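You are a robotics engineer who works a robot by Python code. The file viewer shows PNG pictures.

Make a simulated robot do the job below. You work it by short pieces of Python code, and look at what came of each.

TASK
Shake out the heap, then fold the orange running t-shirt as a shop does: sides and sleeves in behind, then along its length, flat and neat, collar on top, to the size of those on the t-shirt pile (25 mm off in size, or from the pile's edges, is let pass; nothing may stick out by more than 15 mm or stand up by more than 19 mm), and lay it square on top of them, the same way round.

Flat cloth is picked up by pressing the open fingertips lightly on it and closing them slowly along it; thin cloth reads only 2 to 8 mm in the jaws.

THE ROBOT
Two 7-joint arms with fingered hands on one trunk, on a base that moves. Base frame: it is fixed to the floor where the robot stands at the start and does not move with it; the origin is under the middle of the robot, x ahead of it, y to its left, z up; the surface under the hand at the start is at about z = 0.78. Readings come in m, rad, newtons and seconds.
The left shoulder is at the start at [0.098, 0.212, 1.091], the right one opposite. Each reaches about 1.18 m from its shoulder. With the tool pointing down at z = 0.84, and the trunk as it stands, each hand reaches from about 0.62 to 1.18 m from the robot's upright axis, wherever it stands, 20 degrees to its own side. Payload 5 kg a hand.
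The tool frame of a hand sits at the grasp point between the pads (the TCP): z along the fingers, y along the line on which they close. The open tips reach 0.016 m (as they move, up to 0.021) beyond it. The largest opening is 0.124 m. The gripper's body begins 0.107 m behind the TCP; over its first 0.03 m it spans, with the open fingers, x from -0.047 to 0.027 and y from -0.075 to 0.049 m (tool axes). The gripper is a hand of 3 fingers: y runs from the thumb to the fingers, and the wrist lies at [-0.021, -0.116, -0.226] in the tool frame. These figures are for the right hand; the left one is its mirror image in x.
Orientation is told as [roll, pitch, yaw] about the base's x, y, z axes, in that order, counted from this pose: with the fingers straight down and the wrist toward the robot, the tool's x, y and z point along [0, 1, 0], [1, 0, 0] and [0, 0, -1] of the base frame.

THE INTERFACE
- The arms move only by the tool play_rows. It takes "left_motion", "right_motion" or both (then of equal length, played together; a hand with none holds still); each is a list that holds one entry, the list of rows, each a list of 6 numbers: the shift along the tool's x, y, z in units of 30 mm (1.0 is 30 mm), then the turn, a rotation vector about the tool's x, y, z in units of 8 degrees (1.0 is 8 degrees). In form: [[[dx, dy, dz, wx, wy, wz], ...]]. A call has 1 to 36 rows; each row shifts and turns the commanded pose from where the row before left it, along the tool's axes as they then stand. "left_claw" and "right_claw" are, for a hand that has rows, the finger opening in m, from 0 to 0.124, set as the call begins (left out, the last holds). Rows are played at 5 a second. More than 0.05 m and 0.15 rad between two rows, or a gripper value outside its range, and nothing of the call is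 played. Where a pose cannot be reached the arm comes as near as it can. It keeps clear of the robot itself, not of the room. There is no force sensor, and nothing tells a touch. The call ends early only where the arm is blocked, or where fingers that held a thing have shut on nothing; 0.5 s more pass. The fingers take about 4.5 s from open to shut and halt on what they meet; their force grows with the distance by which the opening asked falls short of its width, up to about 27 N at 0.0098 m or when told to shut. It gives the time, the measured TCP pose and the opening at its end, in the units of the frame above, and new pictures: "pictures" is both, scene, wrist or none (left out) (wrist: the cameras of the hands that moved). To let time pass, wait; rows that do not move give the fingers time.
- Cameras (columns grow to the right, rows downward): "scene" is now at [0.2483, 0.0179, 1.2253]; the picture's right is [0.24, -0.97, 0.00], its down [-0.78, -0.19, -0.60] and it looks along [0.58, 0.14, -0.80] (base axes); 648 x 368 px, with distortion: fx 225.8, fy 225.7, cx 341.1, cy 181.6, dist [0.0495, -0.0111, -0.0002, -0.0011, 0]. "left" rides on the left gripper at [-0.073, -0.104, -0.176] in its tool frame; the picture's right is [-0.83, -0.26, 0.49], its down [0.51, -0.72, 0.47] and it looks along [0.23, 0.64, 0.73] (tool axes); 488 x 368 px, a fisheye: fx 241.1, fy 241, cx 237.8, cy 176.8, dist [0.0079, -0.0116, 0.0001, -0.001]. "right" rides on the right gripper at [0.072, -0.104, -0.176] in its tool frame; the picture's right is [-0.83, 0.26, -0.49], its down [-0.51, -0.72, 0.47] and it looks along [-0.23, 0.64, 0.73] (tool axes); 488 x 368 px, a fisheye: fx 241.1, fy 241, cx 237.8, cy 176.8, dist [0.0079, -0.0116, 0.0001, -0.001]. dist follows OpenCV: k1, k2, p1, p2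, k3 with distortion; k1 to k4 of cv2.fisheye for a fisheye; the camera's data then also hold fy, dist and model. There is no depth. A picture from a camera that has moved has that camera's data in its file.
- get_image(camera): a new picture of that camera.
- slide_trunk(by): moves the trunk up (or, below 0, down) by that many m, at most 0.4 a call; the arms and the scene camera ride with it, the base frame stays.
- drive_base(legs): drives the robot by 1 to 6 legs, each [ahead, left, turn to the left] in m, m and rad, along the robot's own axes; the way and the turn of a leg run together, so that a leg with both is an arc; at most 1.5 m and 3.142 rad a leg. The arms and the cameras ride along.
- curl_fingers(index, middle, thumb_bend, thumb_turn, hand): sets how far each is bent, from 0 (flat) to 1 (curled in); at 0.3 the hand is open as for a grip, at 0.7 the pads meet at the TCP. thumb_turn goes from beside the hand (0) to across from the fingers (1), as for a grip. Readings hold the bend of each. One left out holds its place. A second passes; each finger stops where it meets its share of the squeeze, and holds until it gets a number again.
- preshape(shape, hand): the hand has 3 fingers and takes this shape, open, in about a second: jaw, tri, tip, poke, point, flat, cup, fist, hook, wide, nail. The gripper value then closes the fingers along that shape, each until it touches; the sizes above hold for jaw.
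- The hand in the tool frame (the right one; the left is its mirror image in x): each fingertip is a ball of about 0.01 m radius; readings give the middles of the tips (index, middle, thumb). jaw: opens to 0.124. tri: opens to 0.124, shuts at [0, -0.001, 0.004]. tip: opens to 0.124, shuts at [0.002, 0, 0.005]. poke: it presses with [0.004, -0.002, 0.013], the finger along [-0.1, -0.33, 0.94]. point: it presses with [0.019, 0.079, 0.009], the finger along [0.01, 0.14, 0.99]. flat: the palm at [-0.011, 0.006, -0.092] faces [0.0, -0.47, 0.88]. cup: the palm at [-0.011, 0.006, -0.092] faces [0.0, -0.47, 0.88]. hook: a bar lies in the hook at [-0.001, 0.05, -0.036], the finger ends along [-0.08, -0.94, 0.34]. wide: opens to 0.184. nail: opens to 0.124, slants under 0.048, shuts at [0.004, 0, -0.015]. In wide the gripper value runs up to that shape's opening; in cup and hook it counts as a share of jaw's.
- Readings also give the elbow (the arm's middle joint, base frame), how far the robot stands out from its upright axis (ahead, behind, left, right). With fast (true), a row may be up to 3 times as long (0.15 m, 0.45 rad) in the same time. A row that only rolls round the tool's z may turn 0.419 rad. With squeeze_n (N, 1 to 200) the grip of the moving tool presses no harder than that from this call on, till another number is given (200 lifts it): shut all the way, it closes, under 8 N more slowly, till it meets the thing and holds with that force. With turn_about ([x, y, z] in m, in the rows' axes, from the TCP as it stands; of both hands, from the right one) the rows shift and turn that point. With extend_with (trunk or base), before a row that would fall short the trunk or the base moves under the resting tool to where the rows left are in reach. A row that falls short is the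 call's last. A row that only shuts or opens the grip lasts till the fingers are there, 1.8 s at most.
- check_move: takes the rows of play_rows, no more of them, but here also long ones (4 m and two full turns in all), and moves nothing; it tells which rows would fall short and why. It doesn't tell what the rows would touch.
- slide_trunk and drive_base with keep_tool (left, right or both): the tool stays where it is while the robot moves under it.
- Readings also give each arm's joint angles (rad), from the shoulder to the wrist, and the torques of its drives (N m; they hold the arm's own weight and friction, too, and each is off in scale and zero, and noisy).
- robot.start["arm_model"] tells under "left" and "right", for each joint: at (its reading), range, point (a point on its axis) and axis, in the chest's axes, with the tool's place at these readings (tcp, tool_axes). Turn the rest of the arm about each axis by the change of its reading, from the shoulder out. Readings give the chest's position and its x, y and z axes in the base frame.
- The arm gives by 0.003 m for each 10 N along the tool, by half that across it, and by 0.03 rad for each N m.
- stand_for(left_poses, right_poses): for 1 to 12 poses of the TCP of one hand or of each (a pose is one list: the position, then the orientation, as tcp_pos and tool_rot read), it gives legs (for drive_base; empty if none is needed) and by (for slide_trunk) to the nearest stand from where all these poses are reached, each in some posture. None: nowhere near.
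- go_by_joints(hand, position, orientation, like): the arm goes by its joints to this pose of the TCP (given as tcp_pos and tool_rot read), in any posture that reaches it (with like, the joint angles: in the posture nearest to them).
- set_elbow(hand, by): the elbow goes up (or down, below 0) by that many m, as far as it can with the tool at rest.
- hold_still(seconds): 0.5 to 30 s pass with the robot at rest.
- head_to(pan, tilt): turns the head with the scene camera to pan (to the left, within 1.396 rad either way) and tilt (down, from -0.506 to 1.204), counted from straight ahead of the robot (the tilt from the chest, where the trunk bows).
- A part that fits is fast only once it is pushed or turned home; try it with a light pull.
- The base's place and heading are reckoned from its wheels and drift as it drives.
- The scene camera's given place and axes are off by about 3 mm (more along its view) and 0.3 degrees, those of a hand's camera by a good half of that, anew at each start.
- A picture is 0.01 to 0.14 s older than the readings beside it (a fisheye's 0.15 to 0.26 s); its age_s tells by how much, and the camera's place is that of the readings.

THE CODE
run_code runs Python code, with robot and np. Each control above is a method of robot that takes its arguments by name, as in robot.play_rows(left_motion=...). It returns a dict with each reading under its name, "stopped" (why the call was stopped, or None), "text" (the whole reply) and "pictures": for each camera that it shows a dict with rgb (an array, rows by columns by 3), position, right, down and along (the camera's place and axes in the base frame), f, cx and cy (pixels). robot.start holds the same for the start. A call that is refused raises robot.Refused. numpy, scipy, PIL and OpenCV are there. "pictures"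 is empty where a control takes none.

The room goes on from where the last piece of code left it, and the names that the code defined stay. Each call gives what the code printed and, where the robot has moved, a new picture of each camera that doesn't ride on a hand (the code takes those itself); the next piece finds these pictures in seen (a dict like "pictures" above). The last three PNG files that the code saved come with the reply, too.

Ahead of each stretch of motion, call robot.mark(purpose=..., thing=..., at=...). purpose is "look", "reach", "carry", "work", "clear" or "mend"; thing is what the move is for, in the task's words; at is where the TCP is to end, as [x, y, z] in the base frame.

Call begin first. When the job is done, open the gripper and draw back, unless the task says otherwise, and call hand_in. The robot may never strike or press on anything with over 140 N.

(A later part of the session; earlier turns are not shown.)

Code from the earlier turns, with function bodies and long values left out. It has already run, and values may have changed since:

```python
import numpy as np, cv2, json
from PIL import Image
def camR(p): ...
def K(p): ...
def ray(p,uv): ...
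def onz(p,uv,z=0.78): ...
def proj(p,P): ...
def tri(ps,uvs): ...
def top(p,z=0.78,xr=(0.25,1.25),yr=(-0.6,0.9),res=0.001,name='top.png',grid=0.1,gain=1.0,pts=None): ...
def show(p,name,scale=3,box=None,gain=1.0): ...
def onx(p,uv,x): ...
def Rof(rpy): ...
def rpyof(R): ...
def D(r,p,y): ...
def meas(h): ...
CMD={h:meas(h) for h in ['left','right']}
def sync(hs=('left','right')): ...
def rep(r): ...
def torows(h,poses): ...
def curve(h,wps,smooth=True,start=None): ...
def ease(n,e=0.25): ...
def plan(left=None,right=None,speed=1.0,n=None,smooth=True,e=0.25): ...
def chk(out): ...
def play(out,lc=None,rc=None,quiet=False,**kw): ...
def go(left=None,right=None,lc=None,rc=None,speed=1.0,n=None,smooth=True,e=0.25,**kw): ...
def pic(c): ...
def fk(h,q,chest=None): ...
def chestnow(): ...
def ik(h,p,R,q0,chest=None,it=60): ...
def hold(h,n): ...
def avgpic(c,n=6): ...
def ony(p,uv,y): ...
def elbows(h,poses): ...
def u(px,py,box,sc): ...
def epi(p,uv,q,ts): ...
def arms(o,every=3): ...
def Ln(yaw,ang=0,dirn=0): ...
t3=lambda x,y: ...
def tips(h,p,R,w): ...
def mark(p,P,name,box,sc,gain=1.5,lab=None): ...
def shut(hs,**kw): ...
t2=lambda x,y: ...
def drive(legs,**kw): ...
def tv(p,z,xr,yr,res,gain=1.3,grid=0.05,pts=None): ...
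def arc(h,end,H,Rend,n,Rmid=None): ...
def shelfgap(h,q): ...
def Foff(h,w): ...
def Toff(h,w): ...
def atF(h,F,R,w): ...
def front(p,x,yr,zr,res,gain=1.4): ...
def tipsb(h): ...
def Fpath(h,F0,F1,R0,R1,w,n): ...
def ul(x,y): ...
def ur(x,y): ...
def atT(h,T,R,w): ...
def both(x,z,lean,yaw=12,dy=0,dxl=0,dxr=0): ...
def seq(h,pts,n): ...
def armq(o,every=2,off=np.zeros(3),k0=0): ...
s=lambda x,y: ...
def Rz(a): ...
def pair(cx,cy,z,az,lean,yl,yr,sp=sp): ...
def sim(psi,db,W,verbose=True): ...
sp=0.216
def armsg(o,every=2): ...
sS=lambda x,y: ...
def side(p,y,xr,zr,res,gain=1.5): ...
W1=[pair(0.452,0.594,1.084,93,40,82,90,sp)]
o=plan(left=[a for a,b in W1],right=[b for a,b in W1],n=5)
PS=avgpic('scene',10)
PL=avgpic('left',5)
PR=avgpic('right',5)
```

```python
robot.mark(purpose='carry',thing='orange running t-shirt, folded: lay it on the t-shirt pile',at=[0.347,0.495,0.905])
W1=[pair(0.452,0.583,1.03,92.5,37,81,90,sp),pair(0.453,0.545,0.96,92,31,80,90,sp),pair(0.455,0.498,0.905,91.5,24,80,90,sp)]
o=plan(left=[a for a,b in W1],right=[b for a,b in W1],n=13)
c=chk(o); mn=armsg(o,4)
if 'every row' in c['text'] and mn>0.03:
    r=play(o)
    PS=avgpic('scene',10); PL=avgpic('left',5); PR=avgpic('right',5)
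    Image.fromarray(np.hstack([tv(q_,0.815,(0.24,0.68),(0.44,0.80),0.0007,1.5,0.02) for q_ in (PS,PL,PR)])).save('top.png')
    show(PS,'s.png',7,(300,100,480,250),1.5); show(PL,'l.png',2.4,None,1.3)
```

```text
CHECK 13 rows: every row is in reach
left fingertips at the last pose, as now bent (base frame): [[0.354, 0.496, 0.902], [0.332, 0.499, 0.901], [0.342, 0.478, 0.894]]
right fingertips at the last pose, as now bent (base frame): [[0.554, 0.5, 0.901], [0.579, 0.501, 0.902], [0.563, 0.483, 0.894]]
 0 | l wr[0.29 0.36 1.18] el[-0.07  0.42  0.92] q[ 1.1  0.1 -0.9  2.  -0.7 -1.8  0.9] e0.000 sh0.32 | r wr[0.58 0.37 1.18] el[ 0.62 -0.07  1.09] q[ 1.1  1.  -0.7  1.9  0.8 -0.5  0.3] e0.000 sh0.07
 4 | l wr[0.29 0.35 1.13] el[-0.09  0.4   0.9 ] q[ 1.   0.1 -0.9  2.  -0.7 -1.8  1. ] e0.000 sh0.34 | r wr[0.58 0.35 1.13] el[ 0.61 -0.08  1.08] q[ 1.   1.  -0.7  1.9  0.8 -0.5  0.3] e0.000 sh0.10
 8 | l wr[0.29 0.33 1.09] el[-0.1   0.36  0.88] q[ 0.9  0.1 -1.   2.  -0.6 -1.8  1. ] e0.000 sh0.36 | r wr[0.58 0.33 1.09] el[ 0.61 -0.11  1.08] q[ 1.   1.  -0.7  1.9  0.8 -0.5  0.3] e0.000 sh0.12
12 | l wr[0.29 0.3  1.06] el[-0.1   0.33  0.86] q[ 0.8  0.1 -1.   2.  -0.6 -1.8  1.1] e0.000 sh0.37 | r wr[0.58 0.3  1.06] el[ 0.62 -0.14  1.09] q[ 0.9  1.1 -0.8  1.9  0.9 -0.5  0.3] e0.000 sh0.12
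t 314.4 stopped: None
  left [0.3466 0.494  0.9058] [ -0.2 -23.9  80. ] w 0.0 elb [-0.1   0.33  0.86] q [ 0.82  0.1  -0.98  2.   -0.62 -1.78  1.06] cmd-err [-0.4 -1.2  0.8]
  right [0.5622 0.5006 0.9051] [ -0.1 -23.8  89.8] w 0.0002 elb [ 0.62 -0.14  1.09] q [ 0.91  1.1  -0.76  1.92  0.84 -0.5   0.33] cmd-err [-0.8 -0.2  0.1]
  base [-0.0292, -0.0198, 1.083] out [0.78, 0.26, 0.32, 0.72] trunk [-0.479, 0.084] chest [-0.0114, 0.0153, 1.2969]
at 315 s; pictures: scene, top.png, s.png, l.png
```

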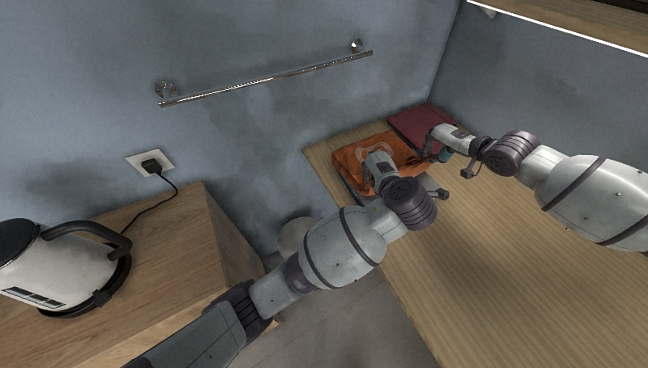

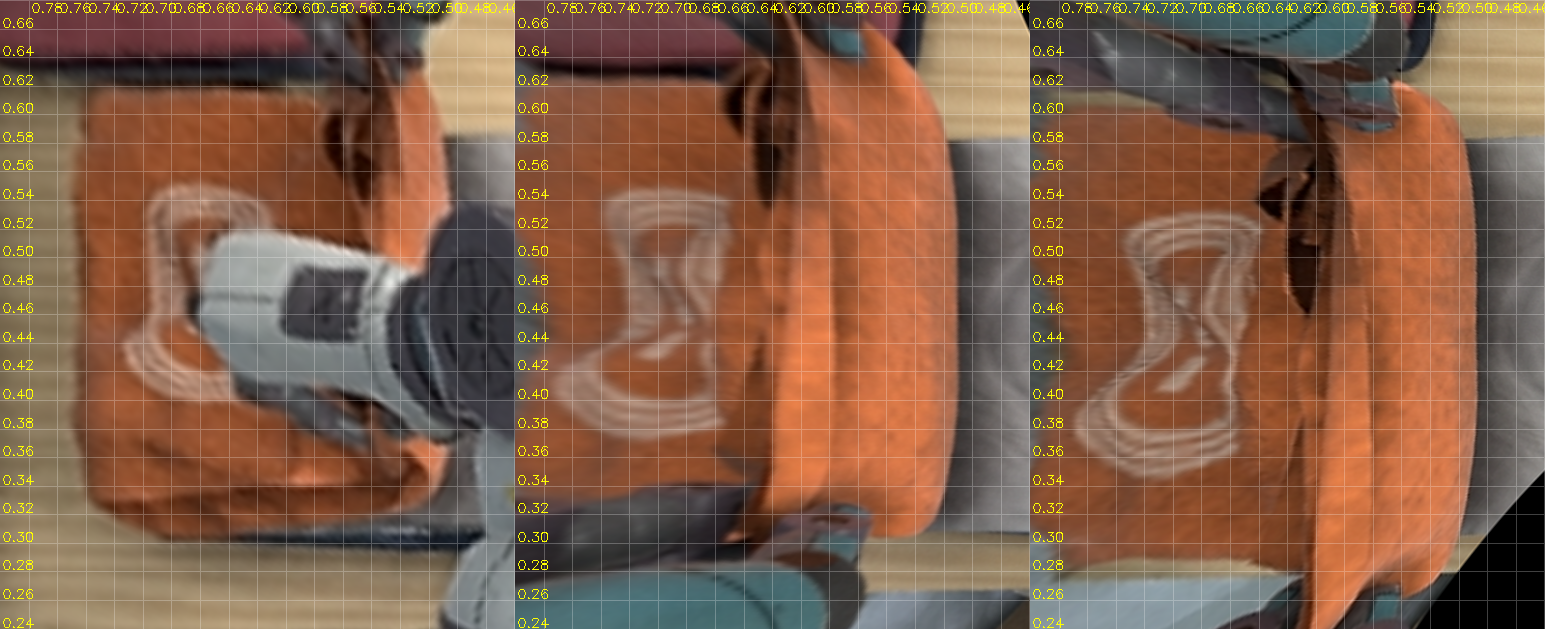

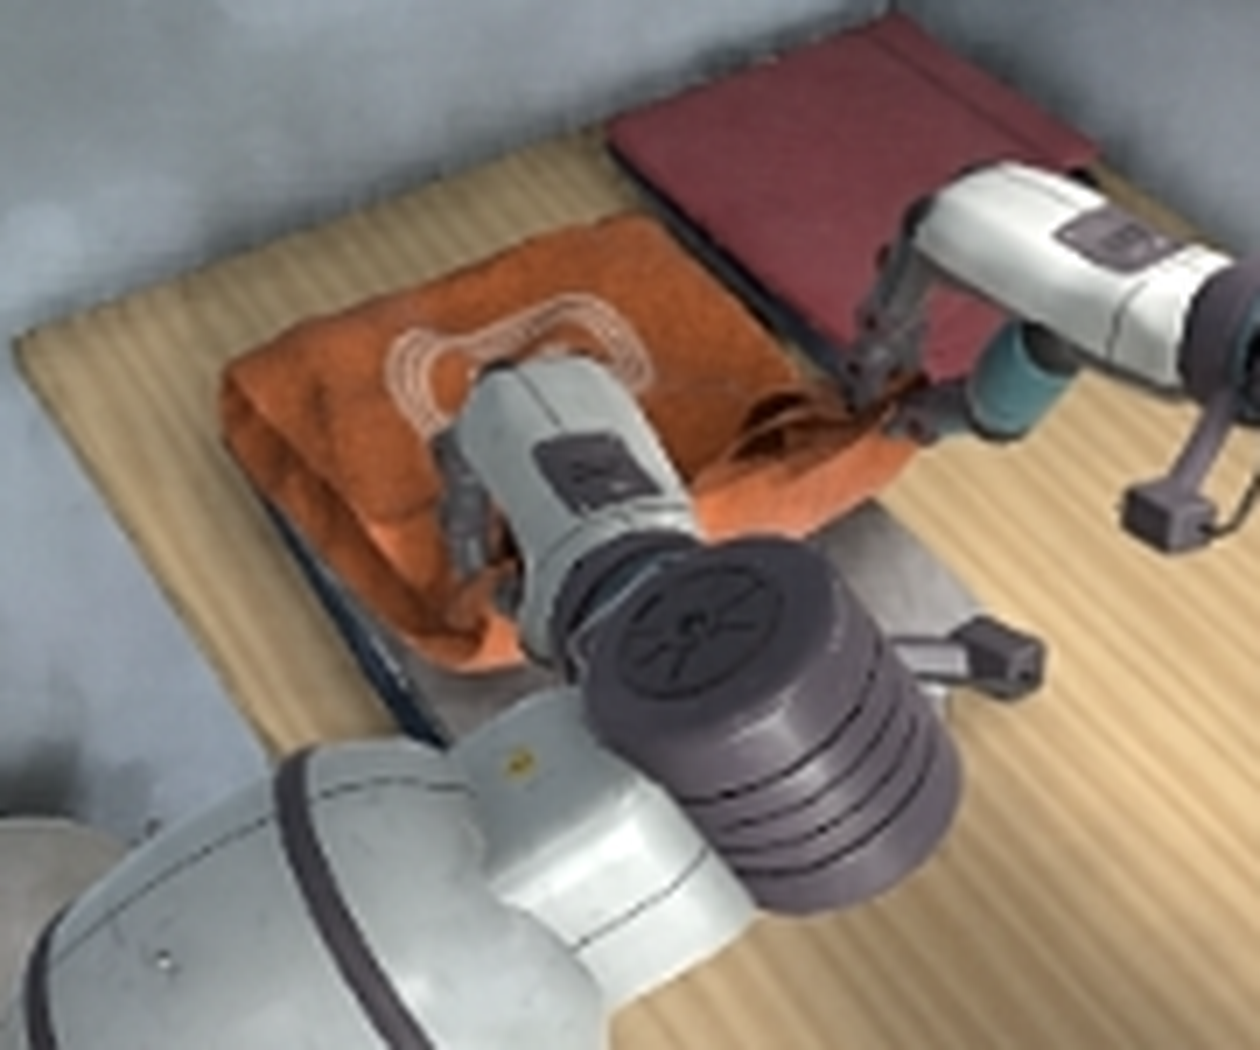

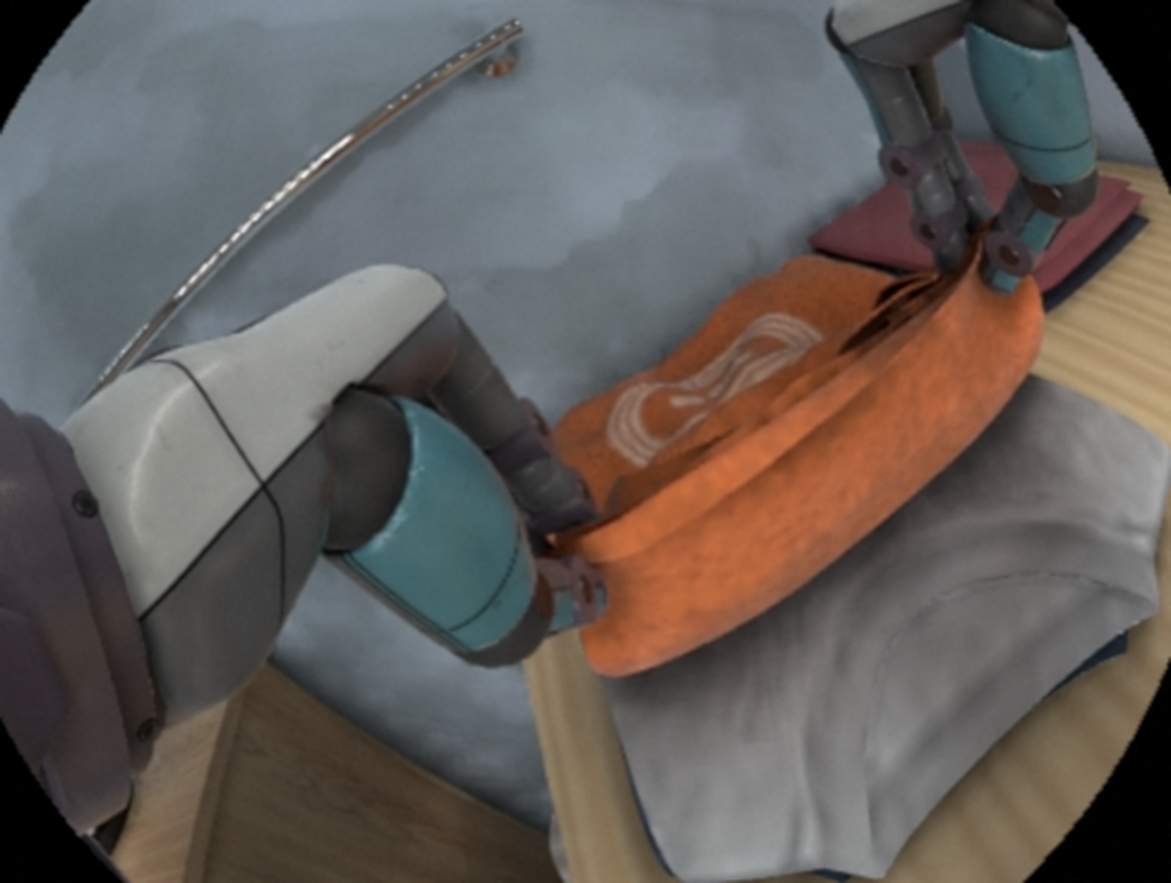

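```python
show(PR,'r.png',3,(0,80,330,368),1.5)
s7=lambda x,y:(300+x/7,100+y/7)
print('far corner',tri([PS,PL],[s7(640,212),(805/2.4,256/2.4)]))
for xx in (0.30,0.315,0.33): print(xx,onx(PS,[s7(222,372),s7(218,410),s7(228,445),s7(300,440),s7(370,472),s7(300,535),s7(420,660)],xx).round(3).tolist())
Image.fromarray(np.vstack([np.hstack([tv(q_,zz,(0.26,0.66),(0.56,0.80),0.0006,1.5,0.02) for q_ in (PS,PL,PR)]) for zz in (0.835,0.85)])).save('top.png')
print(PL['position'],PR['position'])
```

```text
far corner (array([0.5787, 0.6965, 0.8544]), [0.0013490463036542146, 0.0013490463036543612])
0.3 [[0.3, 0.673, 0.877], [0.3, 0.68, 0.843], [0.3, 0.669, 0.826], [0.3, 0.59, 0.905], [0.3, 0.528, 0.944], [0.3, 0.589, 0.837], [0.3, 0.477, 0.869]]
0.315 [[0.315, 0.705, 0.842], [0.315, 0.713, 0.806], [0.315, 0.702, 0.788], [0.315, 0.617, 0.872], [0.315, 0.551, 0.913], [0.315, 0.616, 0.799], [0.315, 0.497, 0.833]]
0.33 [[0.33, 0.738, 0.807], [0.33, 0.746, 0.769], [0.33, 0.734, 0.75], [0.33, 0.645, 0.838], [0.33, 0.575, 0.882], [0.33, 0.644, 0.762], [0.33, 0.518, 0.798]]
[0.3886 0.3171 1.0243] [0.4893 0.3338 1.0247]
at 315 s; pictures: r.png, top.png
```

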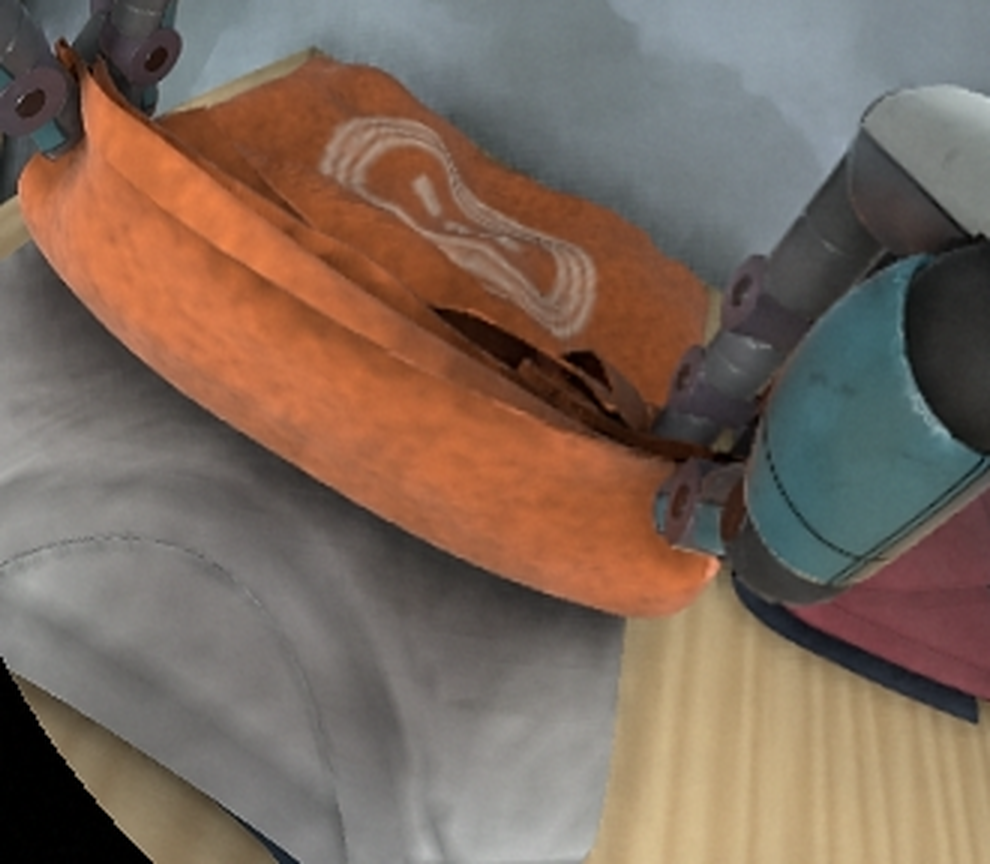

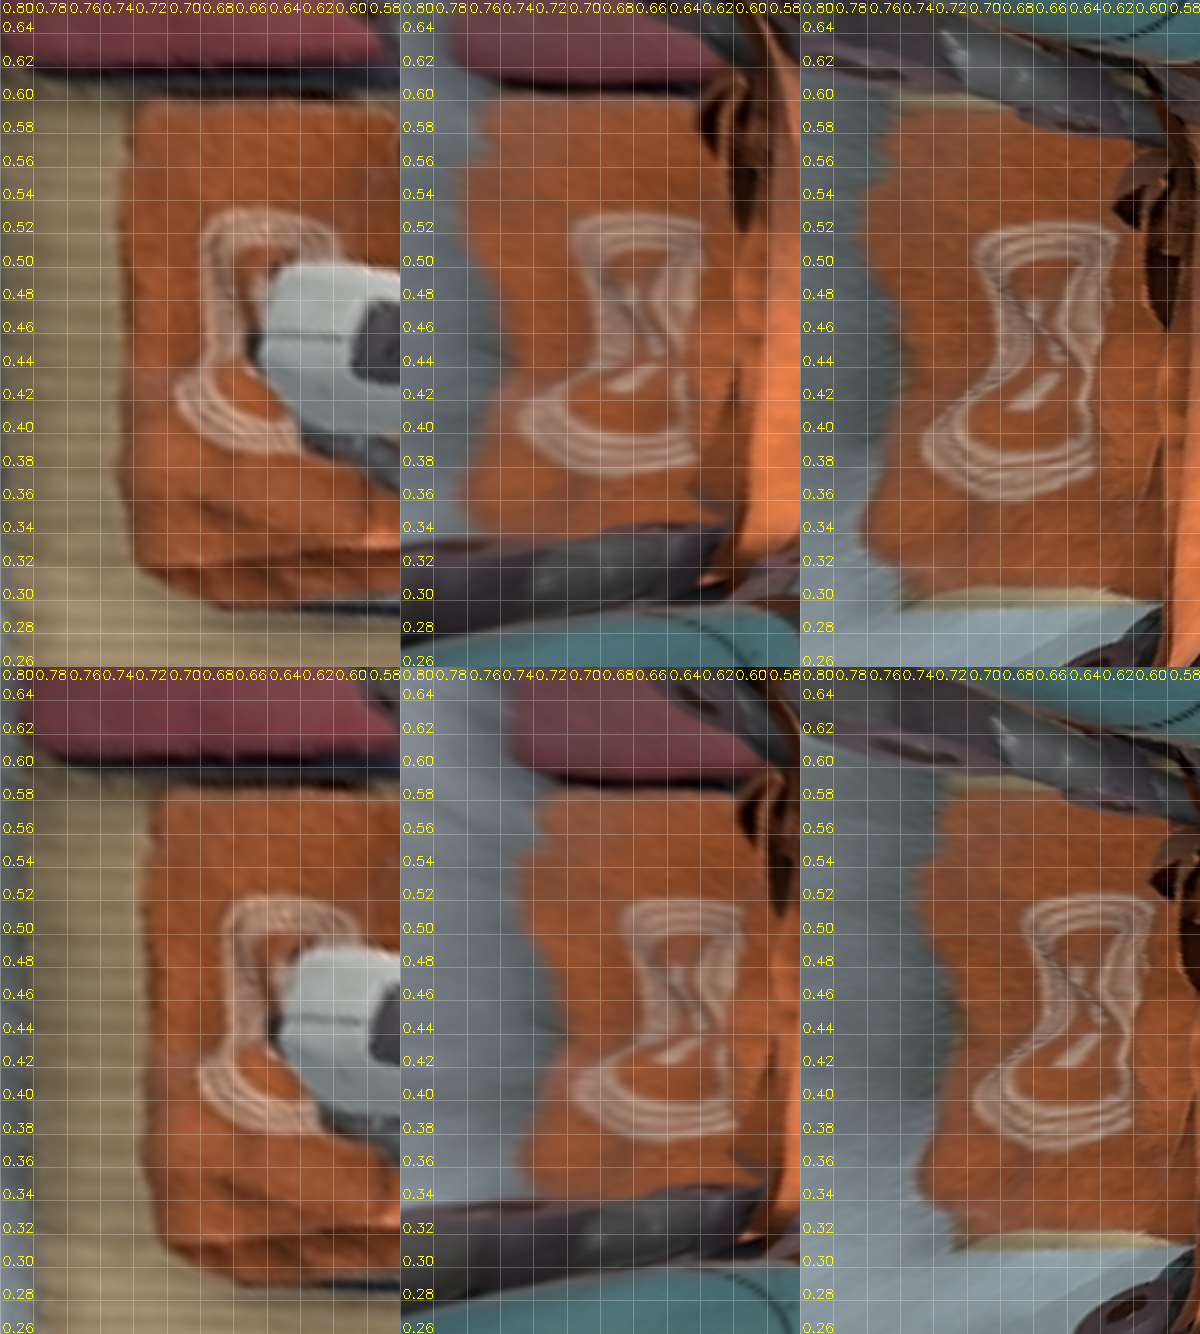

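```python
robot.mark(purpose='carry',thing='orange running t-shirt, folded: lay it on the t-shirt pile',at=[0.348,0.428,0.842])
W1=[pair(0.4555,0.462,0.872,91,24,80,90,sp),pair(0.456,0.43,0.843,90.5,26,80,90,sp)]
o=plan(left=[a for a,b in W1],right=[b for a,b in W1],n=8)
c=chk(o); mn=armsg(o,4)
if 'every row' in c['text'] and mn>0.03:
    r=play(o)
    PS=avgpic('scene',10); PL=avgpic('left',5); PR=avgpic('right',5)
    show(PS,'s.png',7,(300,100,480,250),1.5); show(PL,'l.png',3.6,(170,30,488,368),1.3); show(PR,'r.png',3.6,(0,30,318,368),1.5)
```

```text
CHECK 8 rows: every row is in reach
left fingertips at the last pose, as now bent (base frame): [[0.355, 0.43, 0.84], [0.333, 0.433, 0.84], [0.343, 0.412, 0.832]]
right fingertips at the last pose, as now bent (base frame): [[0.555, 0.43, 0.839], [0.58, 0.431, 0.84], [0.564, 0.413, 0.831]]
 0 | l wr[0.29 0.3  1.06] el[-0.1   0.33  0.86] q[ 0.8  0.1 -1.   2.  -0.6 -1.8  1.1] e0.000 sh0.37 | r wr[0.58 0.3  1.06] el[ 0.62 -0.14  1.1 ] q[ 0.9  1.1 -0.8  1.9  0.8 -0.5  0.3] e0.000 sh0.12
 4 | l wr[0.29 0.26 1.02] el[-0.11  0.3   0.85] q[ 0.8  0.1 -1.1  2.  -0.7 -1.8  1.1] e0.000 sh0.39 | r wr[0.59 0.26 1.02] el[ 0.61 -0.18  1.1 ] q[ 0.8  1.2 -0.7  1.9  0.8 -0.4  0.4] e0.000 sh0.11
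 7 | l wr[0.29 0.23 1.  ] el[-0.12  0.29  0.84] q[ 0.7  0.1 -1.1  2.  -0.8 -1.8  1.2] e0.000 sh0.41 | r wr[0.59 0.23 0.99] el[ 0.61 -0.2   1.1 ] q[ 0.7  1.2 -0.7  1.9  0.7 -0.3  0.4] e0.000 sh0.12
t 317.1 stopped: None
  left [0.3474 0.4286 0.8436] [  0.2 -26.   79.9] w 0.0 elb [-0.12  0.29  0.84] q [ 0.73  0.1  -1.12  1.96 -0.76 -1.76  1.18] cmd-err [-0.6 -0.5  0.6]
  right [0.5638 0.4305 0.8433] [  0.  -26.1  90. ] w 0.0002 elb [ 0.6 -0.2  1.1] q [ 0.65  1.18 -0.68  1.94  0.69 -0.29  0.42] cmd-err [-0.2 -0.4  0.3]
  base [-0.0292, -0.0198, 1.083] out [0.72, 0.26, 0.31, 0.74] trunk [-0.479, 0.084] chest [-0.0115, 0.0154, 1.2969]
at 317 s; pictures: scene, s.png, l.png, r.png
```

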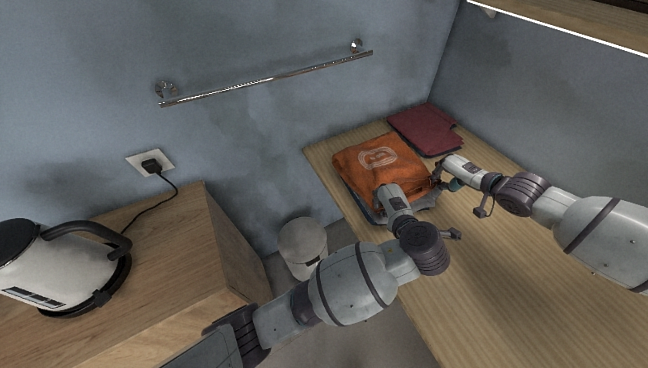

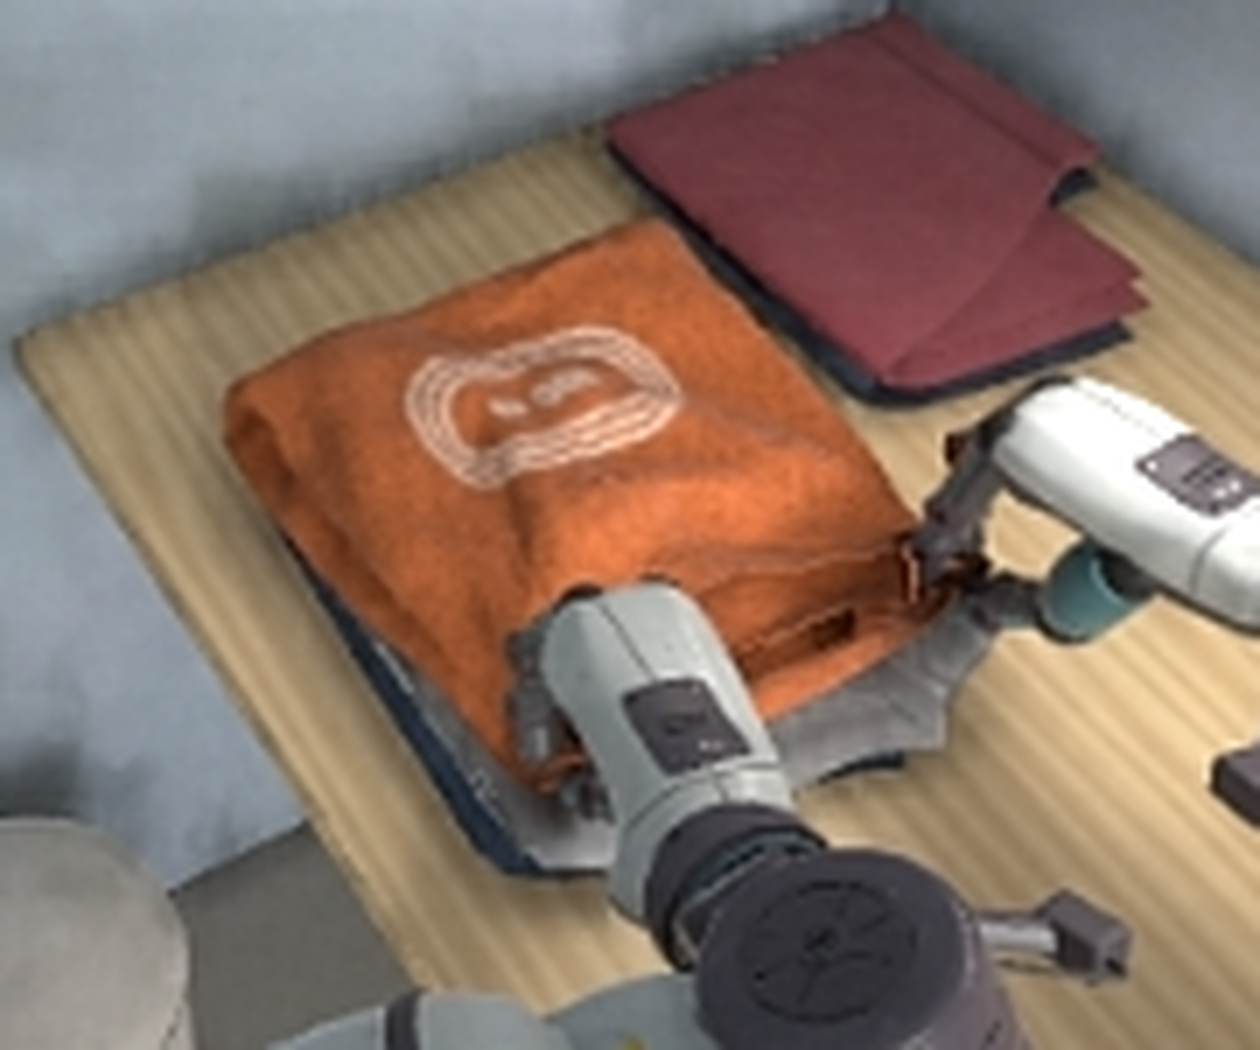

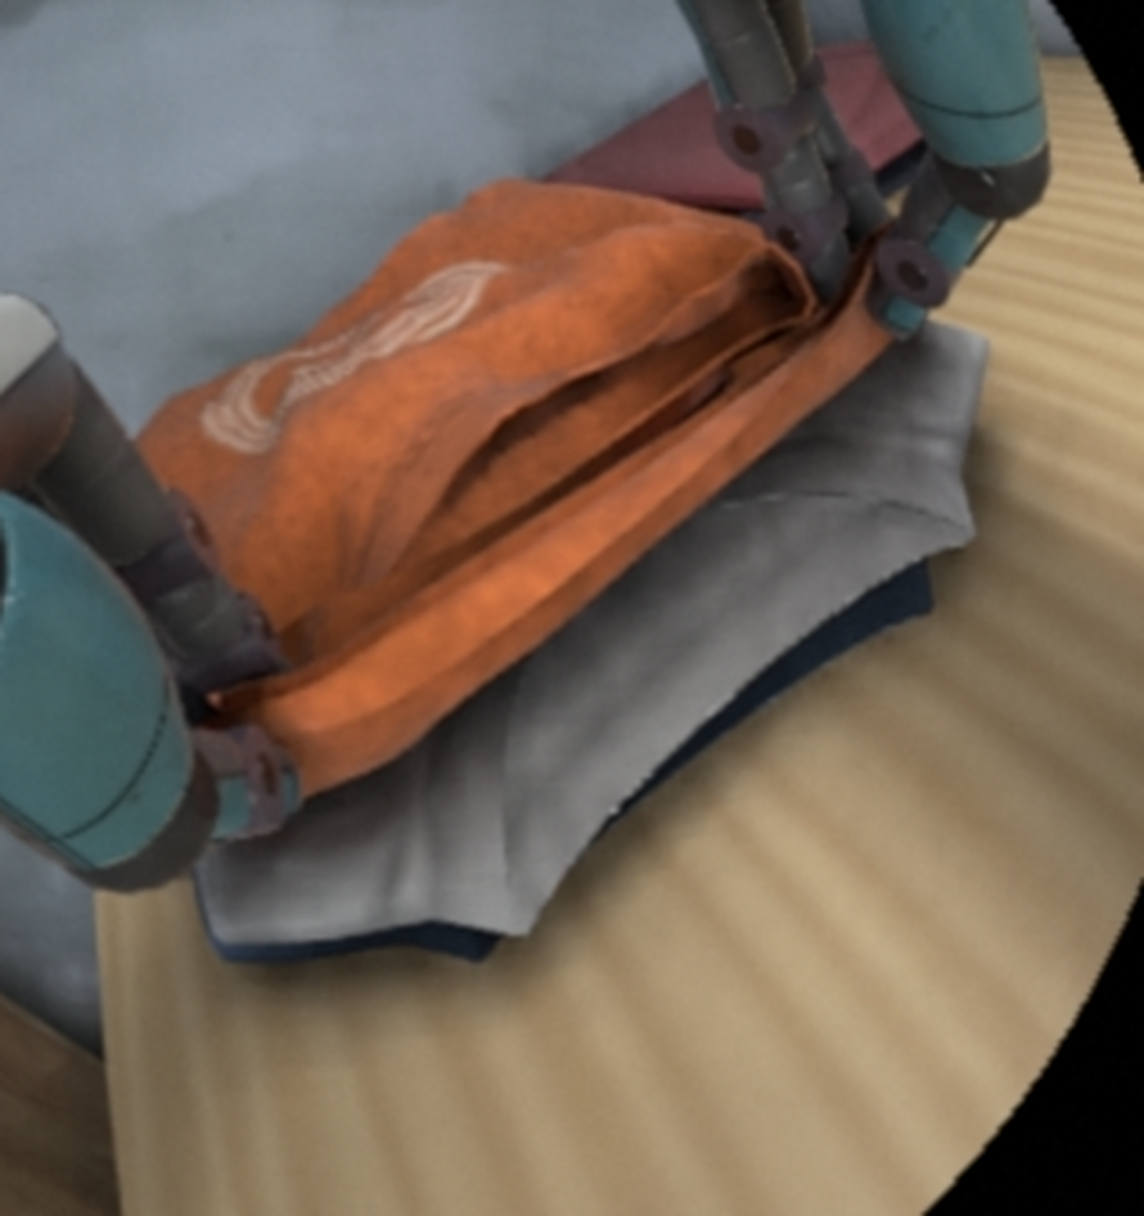

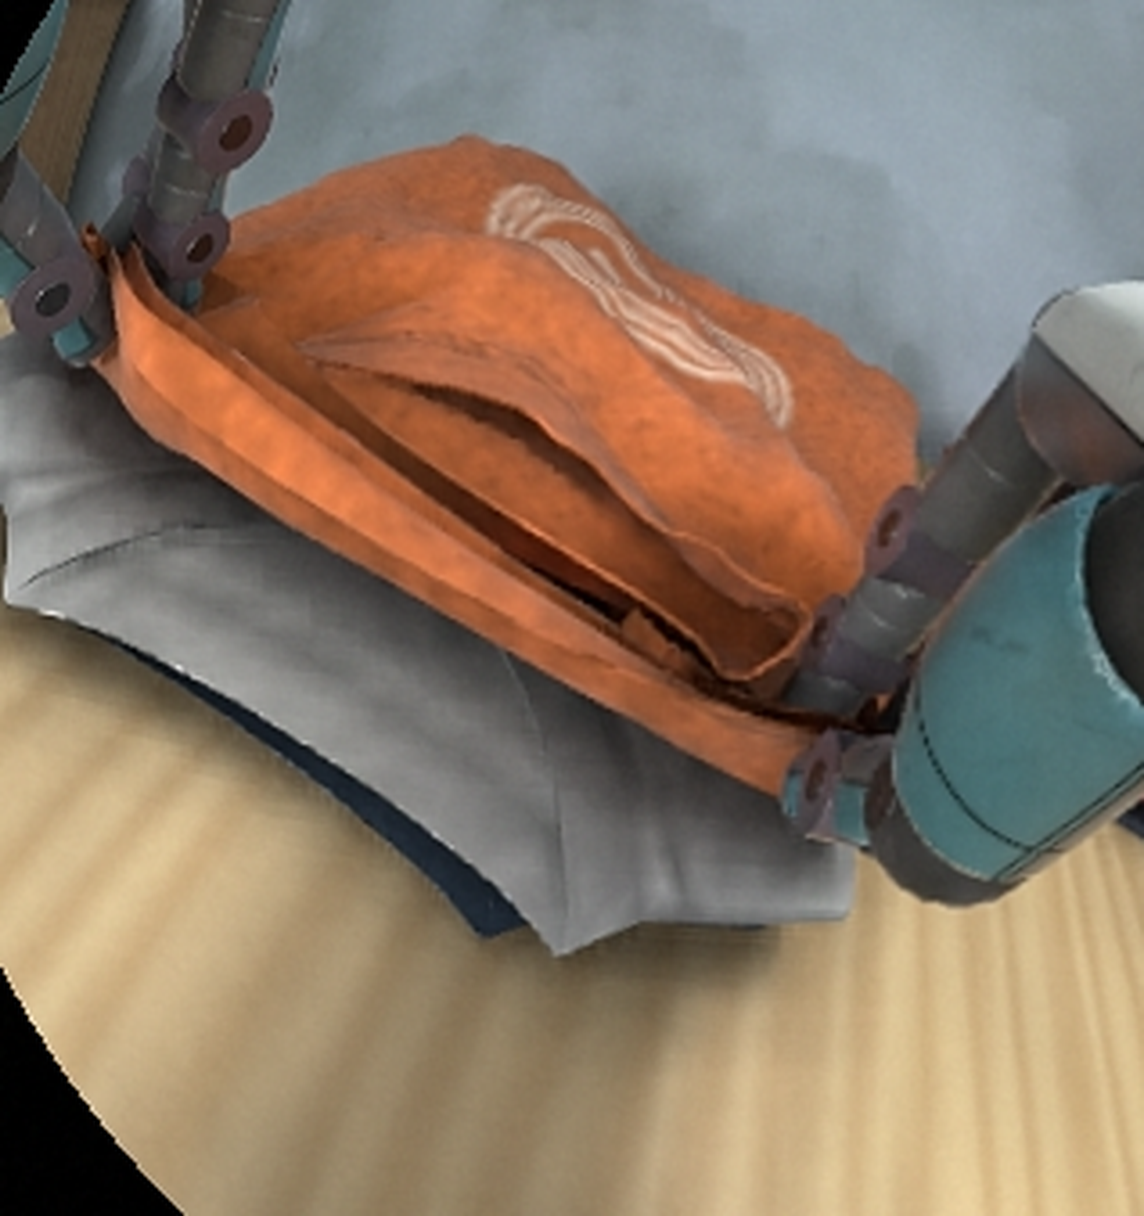

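```python
PS=avgpic('scene',16); PL=avgpic('left',12); PR=avgpic('right',12)
from scipy.ndimage import gaussian_filter as gf
def rect(p,z,X,Y,blur=0):
    im=p['rgb'].astype(np.float32)
    if blur: im=cv2.GaussianBlur(im,(0,0),blur)
    uv=proj(p,np.stack([X.ravel(),Y.ravel(),np.full(X.size,z)],1)).astype(np.float32)
    return cv2.remap(im,uv[:,0].reshape(X.shape),uv[:,1].reshape(X.shape),cv2.INTER_LINEAR)
def sweep(ps,xr,yr,zs,res=0.002,win=7,hp=5):
    xs=np.arange(xr[1],xr[0],-res); ys=np.arange(yr[1],yr[0],-res); X,Y=np.meshgrid(xs,ys,indexing='ij'); S=[]
    for z in zs:
        I=[]
        for p_ in ps:
            g=np.log(rect(p_,z,X,Y).sum(2)+10); g=gf(g,1.0)-gf(g,hp); I.append(g)
        sc=0;k=0
        for i in range(len(I)):
            for j in range(i):
                sc=sc+gf(I[i]*I[j],win)/np.sqrt(gf(I[i]**2,win)*gf(I[j]**2,win)+1e-10); k+=1
        S.append(sc/k)
    S=np.array(S); return xs,ys,np.array(zs)[S.argmax(0)],S.max(0)
def table_(xs,ys,Z,C,step=15,th=0.5):
    print('      '+' '.join('%5.2f'%y for y in ys[::step]))
    for i in range(0,len(xs),step): print('%5.3f '%xs[i]+' '.join(('%5.0f'%(Z[i,j]*1000) if C[i,j]>th else '    .') for j in range(0,len(ys),step)))
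zs=np.arange(0.78,0.90,0.002)
out=sweep([PL,PR],(0.3,0.62),(0.34,0.74),zs); table_(*out,step=12,th=0.55)
out=sweep([PS,PL,PR],(0.3,0.62),(0.34,0.74),zs); table_(*out,step=12,th=0.4)
Image.fromarray(np.vstack([np.hstack([tv(q_,zz,(0.28,0.64),(0.33,0.75),0.0008,1.5,0.02) for q_ in (PS,PL,PR)]) for zz in (0.825,0.845)])).save('top.png')
```

```text
0.74  0.72  0.69  0.67  0.64  0.62  0.60  0.57  0.55  0.52  0.50  0.48  0.45  0.43  0.40  0.38  0.36
0.620     .   794     .     .     .   844     .     .     .     .     .     .     .     .   780     .     .
0.596     .     .     .     .   848   848   882     .     .     .     .     .     .     .   780     .     .
0.572     .   780   784   846   848   848   848   852   854     .     .     .     .   780   780   780     .
0.548     .     .     .   792   842   842   806     .   854   856   854     .     .   816   786   788     .
0.524     .     .     .   842   842   842     .     .     .   854   856   842   846   810   822   796   798
0.500   866   868   838   844   846   846   846   848   850   852   842   844   842   842   824   802   800
0.476   848   898   838   844   850   850   850   850   850   854   844   844   844   846   846   808   804
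0.452   850   898     .   848   848   896   852   854   854   854   844   844   844   848   852   854   810
0.428     .     .     .   852   852   852   852   854   856   856   840   840   842   846   852   856   862
0.404     .     .   856   856   858   854   854   852     .     .   842   838   840   844   828   780     .
0.380   846   856   858   858   858   858   854   850     .     .     .     .   804   814   806   808     .
0.356     .   870   872   888   866     .   812     .     .     .     .     .   880   810   802   806   808
0.332   812   810   870   890   868     .   810   836   836     .     .     .     .   792   798   800   806
0.308     .   786   788   868   868     .   836   836   836     .   896     .     .   790   792   796     .
       0.74  0.72  0.69  0.67  0.64  0.62  0.60  0.57  0.55  0.52  0.50  0.48  0.45  0.43  0.40  0.38  0.36
0.620     .   822   836   836   838   840     .     .     .     .     .     .     .     .     .     .     .
0.596     .     .     .   844   846   846     .     .     .     .     .     .     .     .     .     .     .
0.572     .     .   842   846   848   848   848     .     .     .     .     .     .     .     .     .   868
0.548     .     .     .   796   844   842   842     .     .     .   854   856     .     .     .   796   868
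0.524     .     .     .     .   846   844   844     .     .   854   856   848   850   794     .   798   798
0.500     .   830     .   846   846   846     .   854   852   854   856   848   846   844   844   802   800
0.476     .   830   832   844   846   846   848   850   850   852   858   848   846   846   846   802   802
0.452     .     .     .   846   846   848     .   858   858   854   828   848   848   848   848   806   808
0.428     .     .     .   856   854     .     .   858   858   858   850   850     .     .   850   810   876
0.404     .     .     .   860   860   858   856   858     .     .     .     .     .     .   816     .   878
0.380     .     .     .     .   860   860   856   852     .     .     .     .     .     .     .     .   878
0.356     .     .     .     .     .   860   856     .     .     .     .     .     .     .   800   806     .
0.332     .     .     .     .     .     .     .   834     .     .     .     .     .     .   796   800     .
0.308     .     .     .   868   862     .   836   834   832     .   896     .     .     .   796   796   804
at 317 s; pictures: top.png
```

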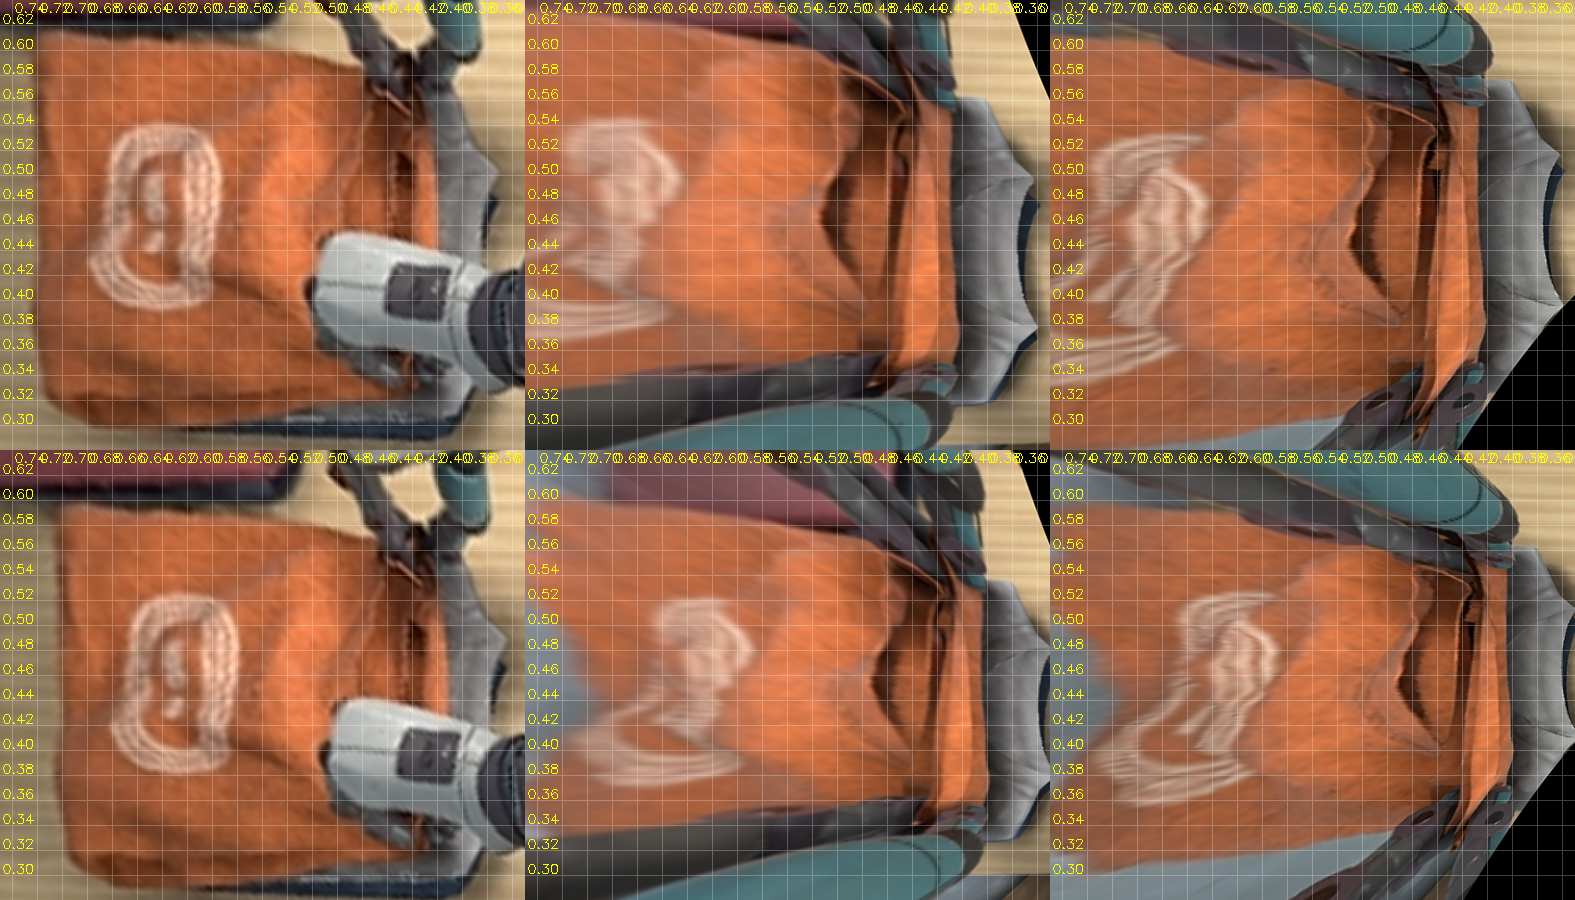

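```python
robot.mark(purpose='clear',thing='orange running t-shirt: let go',at=[0.345,0.41,0.838])
for h in ('left','right'): print(h,tipsb(h))
Rl,Rr=CMD['left'][1],CMD['right'][1]
Fl=np.mean(tipsb('left')[:2],0); Fr=np.mean(tipsb('right')[:2],0)
# the shut fingers sit 11 mm to the thumb's side of their nominal place; opening by 0.03 moves them 26 mm, the thumb 4 mm
w=0.036; n=7
a=atF('left',Fl+np.array([0,0.002,0.008]),Rl,w); b=atF('right',Fr+np.array([0,0.002,0.008]),Rr,w)
print(a[0],a[0]+Rl@Toff('left',w))
o=plan(left=[a],right=[b],n=n,e=0.1)
r=play(o,lc=w,rc=w)
for h in ('left','right'): print(h,tipsb(h))
PS=avgpic('scene',10); PL=avgpic('left',6); PR=avgpic('right',6)
show(PS,'s.png',7,(300,100,480,250),1.5); show(PL,'l.png',3.6,(170,10,488,348),1.3); show(PR,'r.png',3.6,(0,10,318,348),1.5)
```

```text
left [[0.3548, 0.4305, 0.8403], [0.3326, 0.4335, 0.8403], [0.3429, 0.4126, 0.8324]]
right [[0.5544, 0.4298, 0.8397], [0.5804, 0.4311, 0.8403], [0.5638, 0.4125, 0.8314]]
[0.3423 0.406  0.8403] [0.3381 0.3819 0.8243]
t 319.1 stopped: None
  left [0.3411 0.4053 0.841 ] [  0.2 -25.8  79.8] w 0.037 elb [-0.12  0.28  0.84] q [ 0.7   0.09 -1.14  1.98 -0.79 -1.78  1.18] cmd-err [-1.2 -0.7  0.7]
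  right [0.5641 0.4047 0.8397] [  0.  -26.1  89.9] w 0.0362 elb [ 0.6  -0.22  1.11] q [ 0.56  1.22 -0.62  1.97  0.64 -0.25  0.46] cmd-err [ 0.2  0.1 -0.3]
  base [-0.0292, -0.0198, 1.083] out [0.71, 0.26, 0.31, 0.75] trunk [-0.479, 0.084] chest [-0.0115, 0.0153, 1.2969]
left [[0.354, 0.4302, 0.8485], [0.3301, 0.4354, 0.8487], [0.3356, 0.3805, 0.8254]]
right [[0.5562, 0.4318, 0.8478], [0.5797, 0.4315, 0.8471], [0.5641, 0.3802, 0.8242]]
at 319 s; pictures: scene, s.png, l.png, r.png
```

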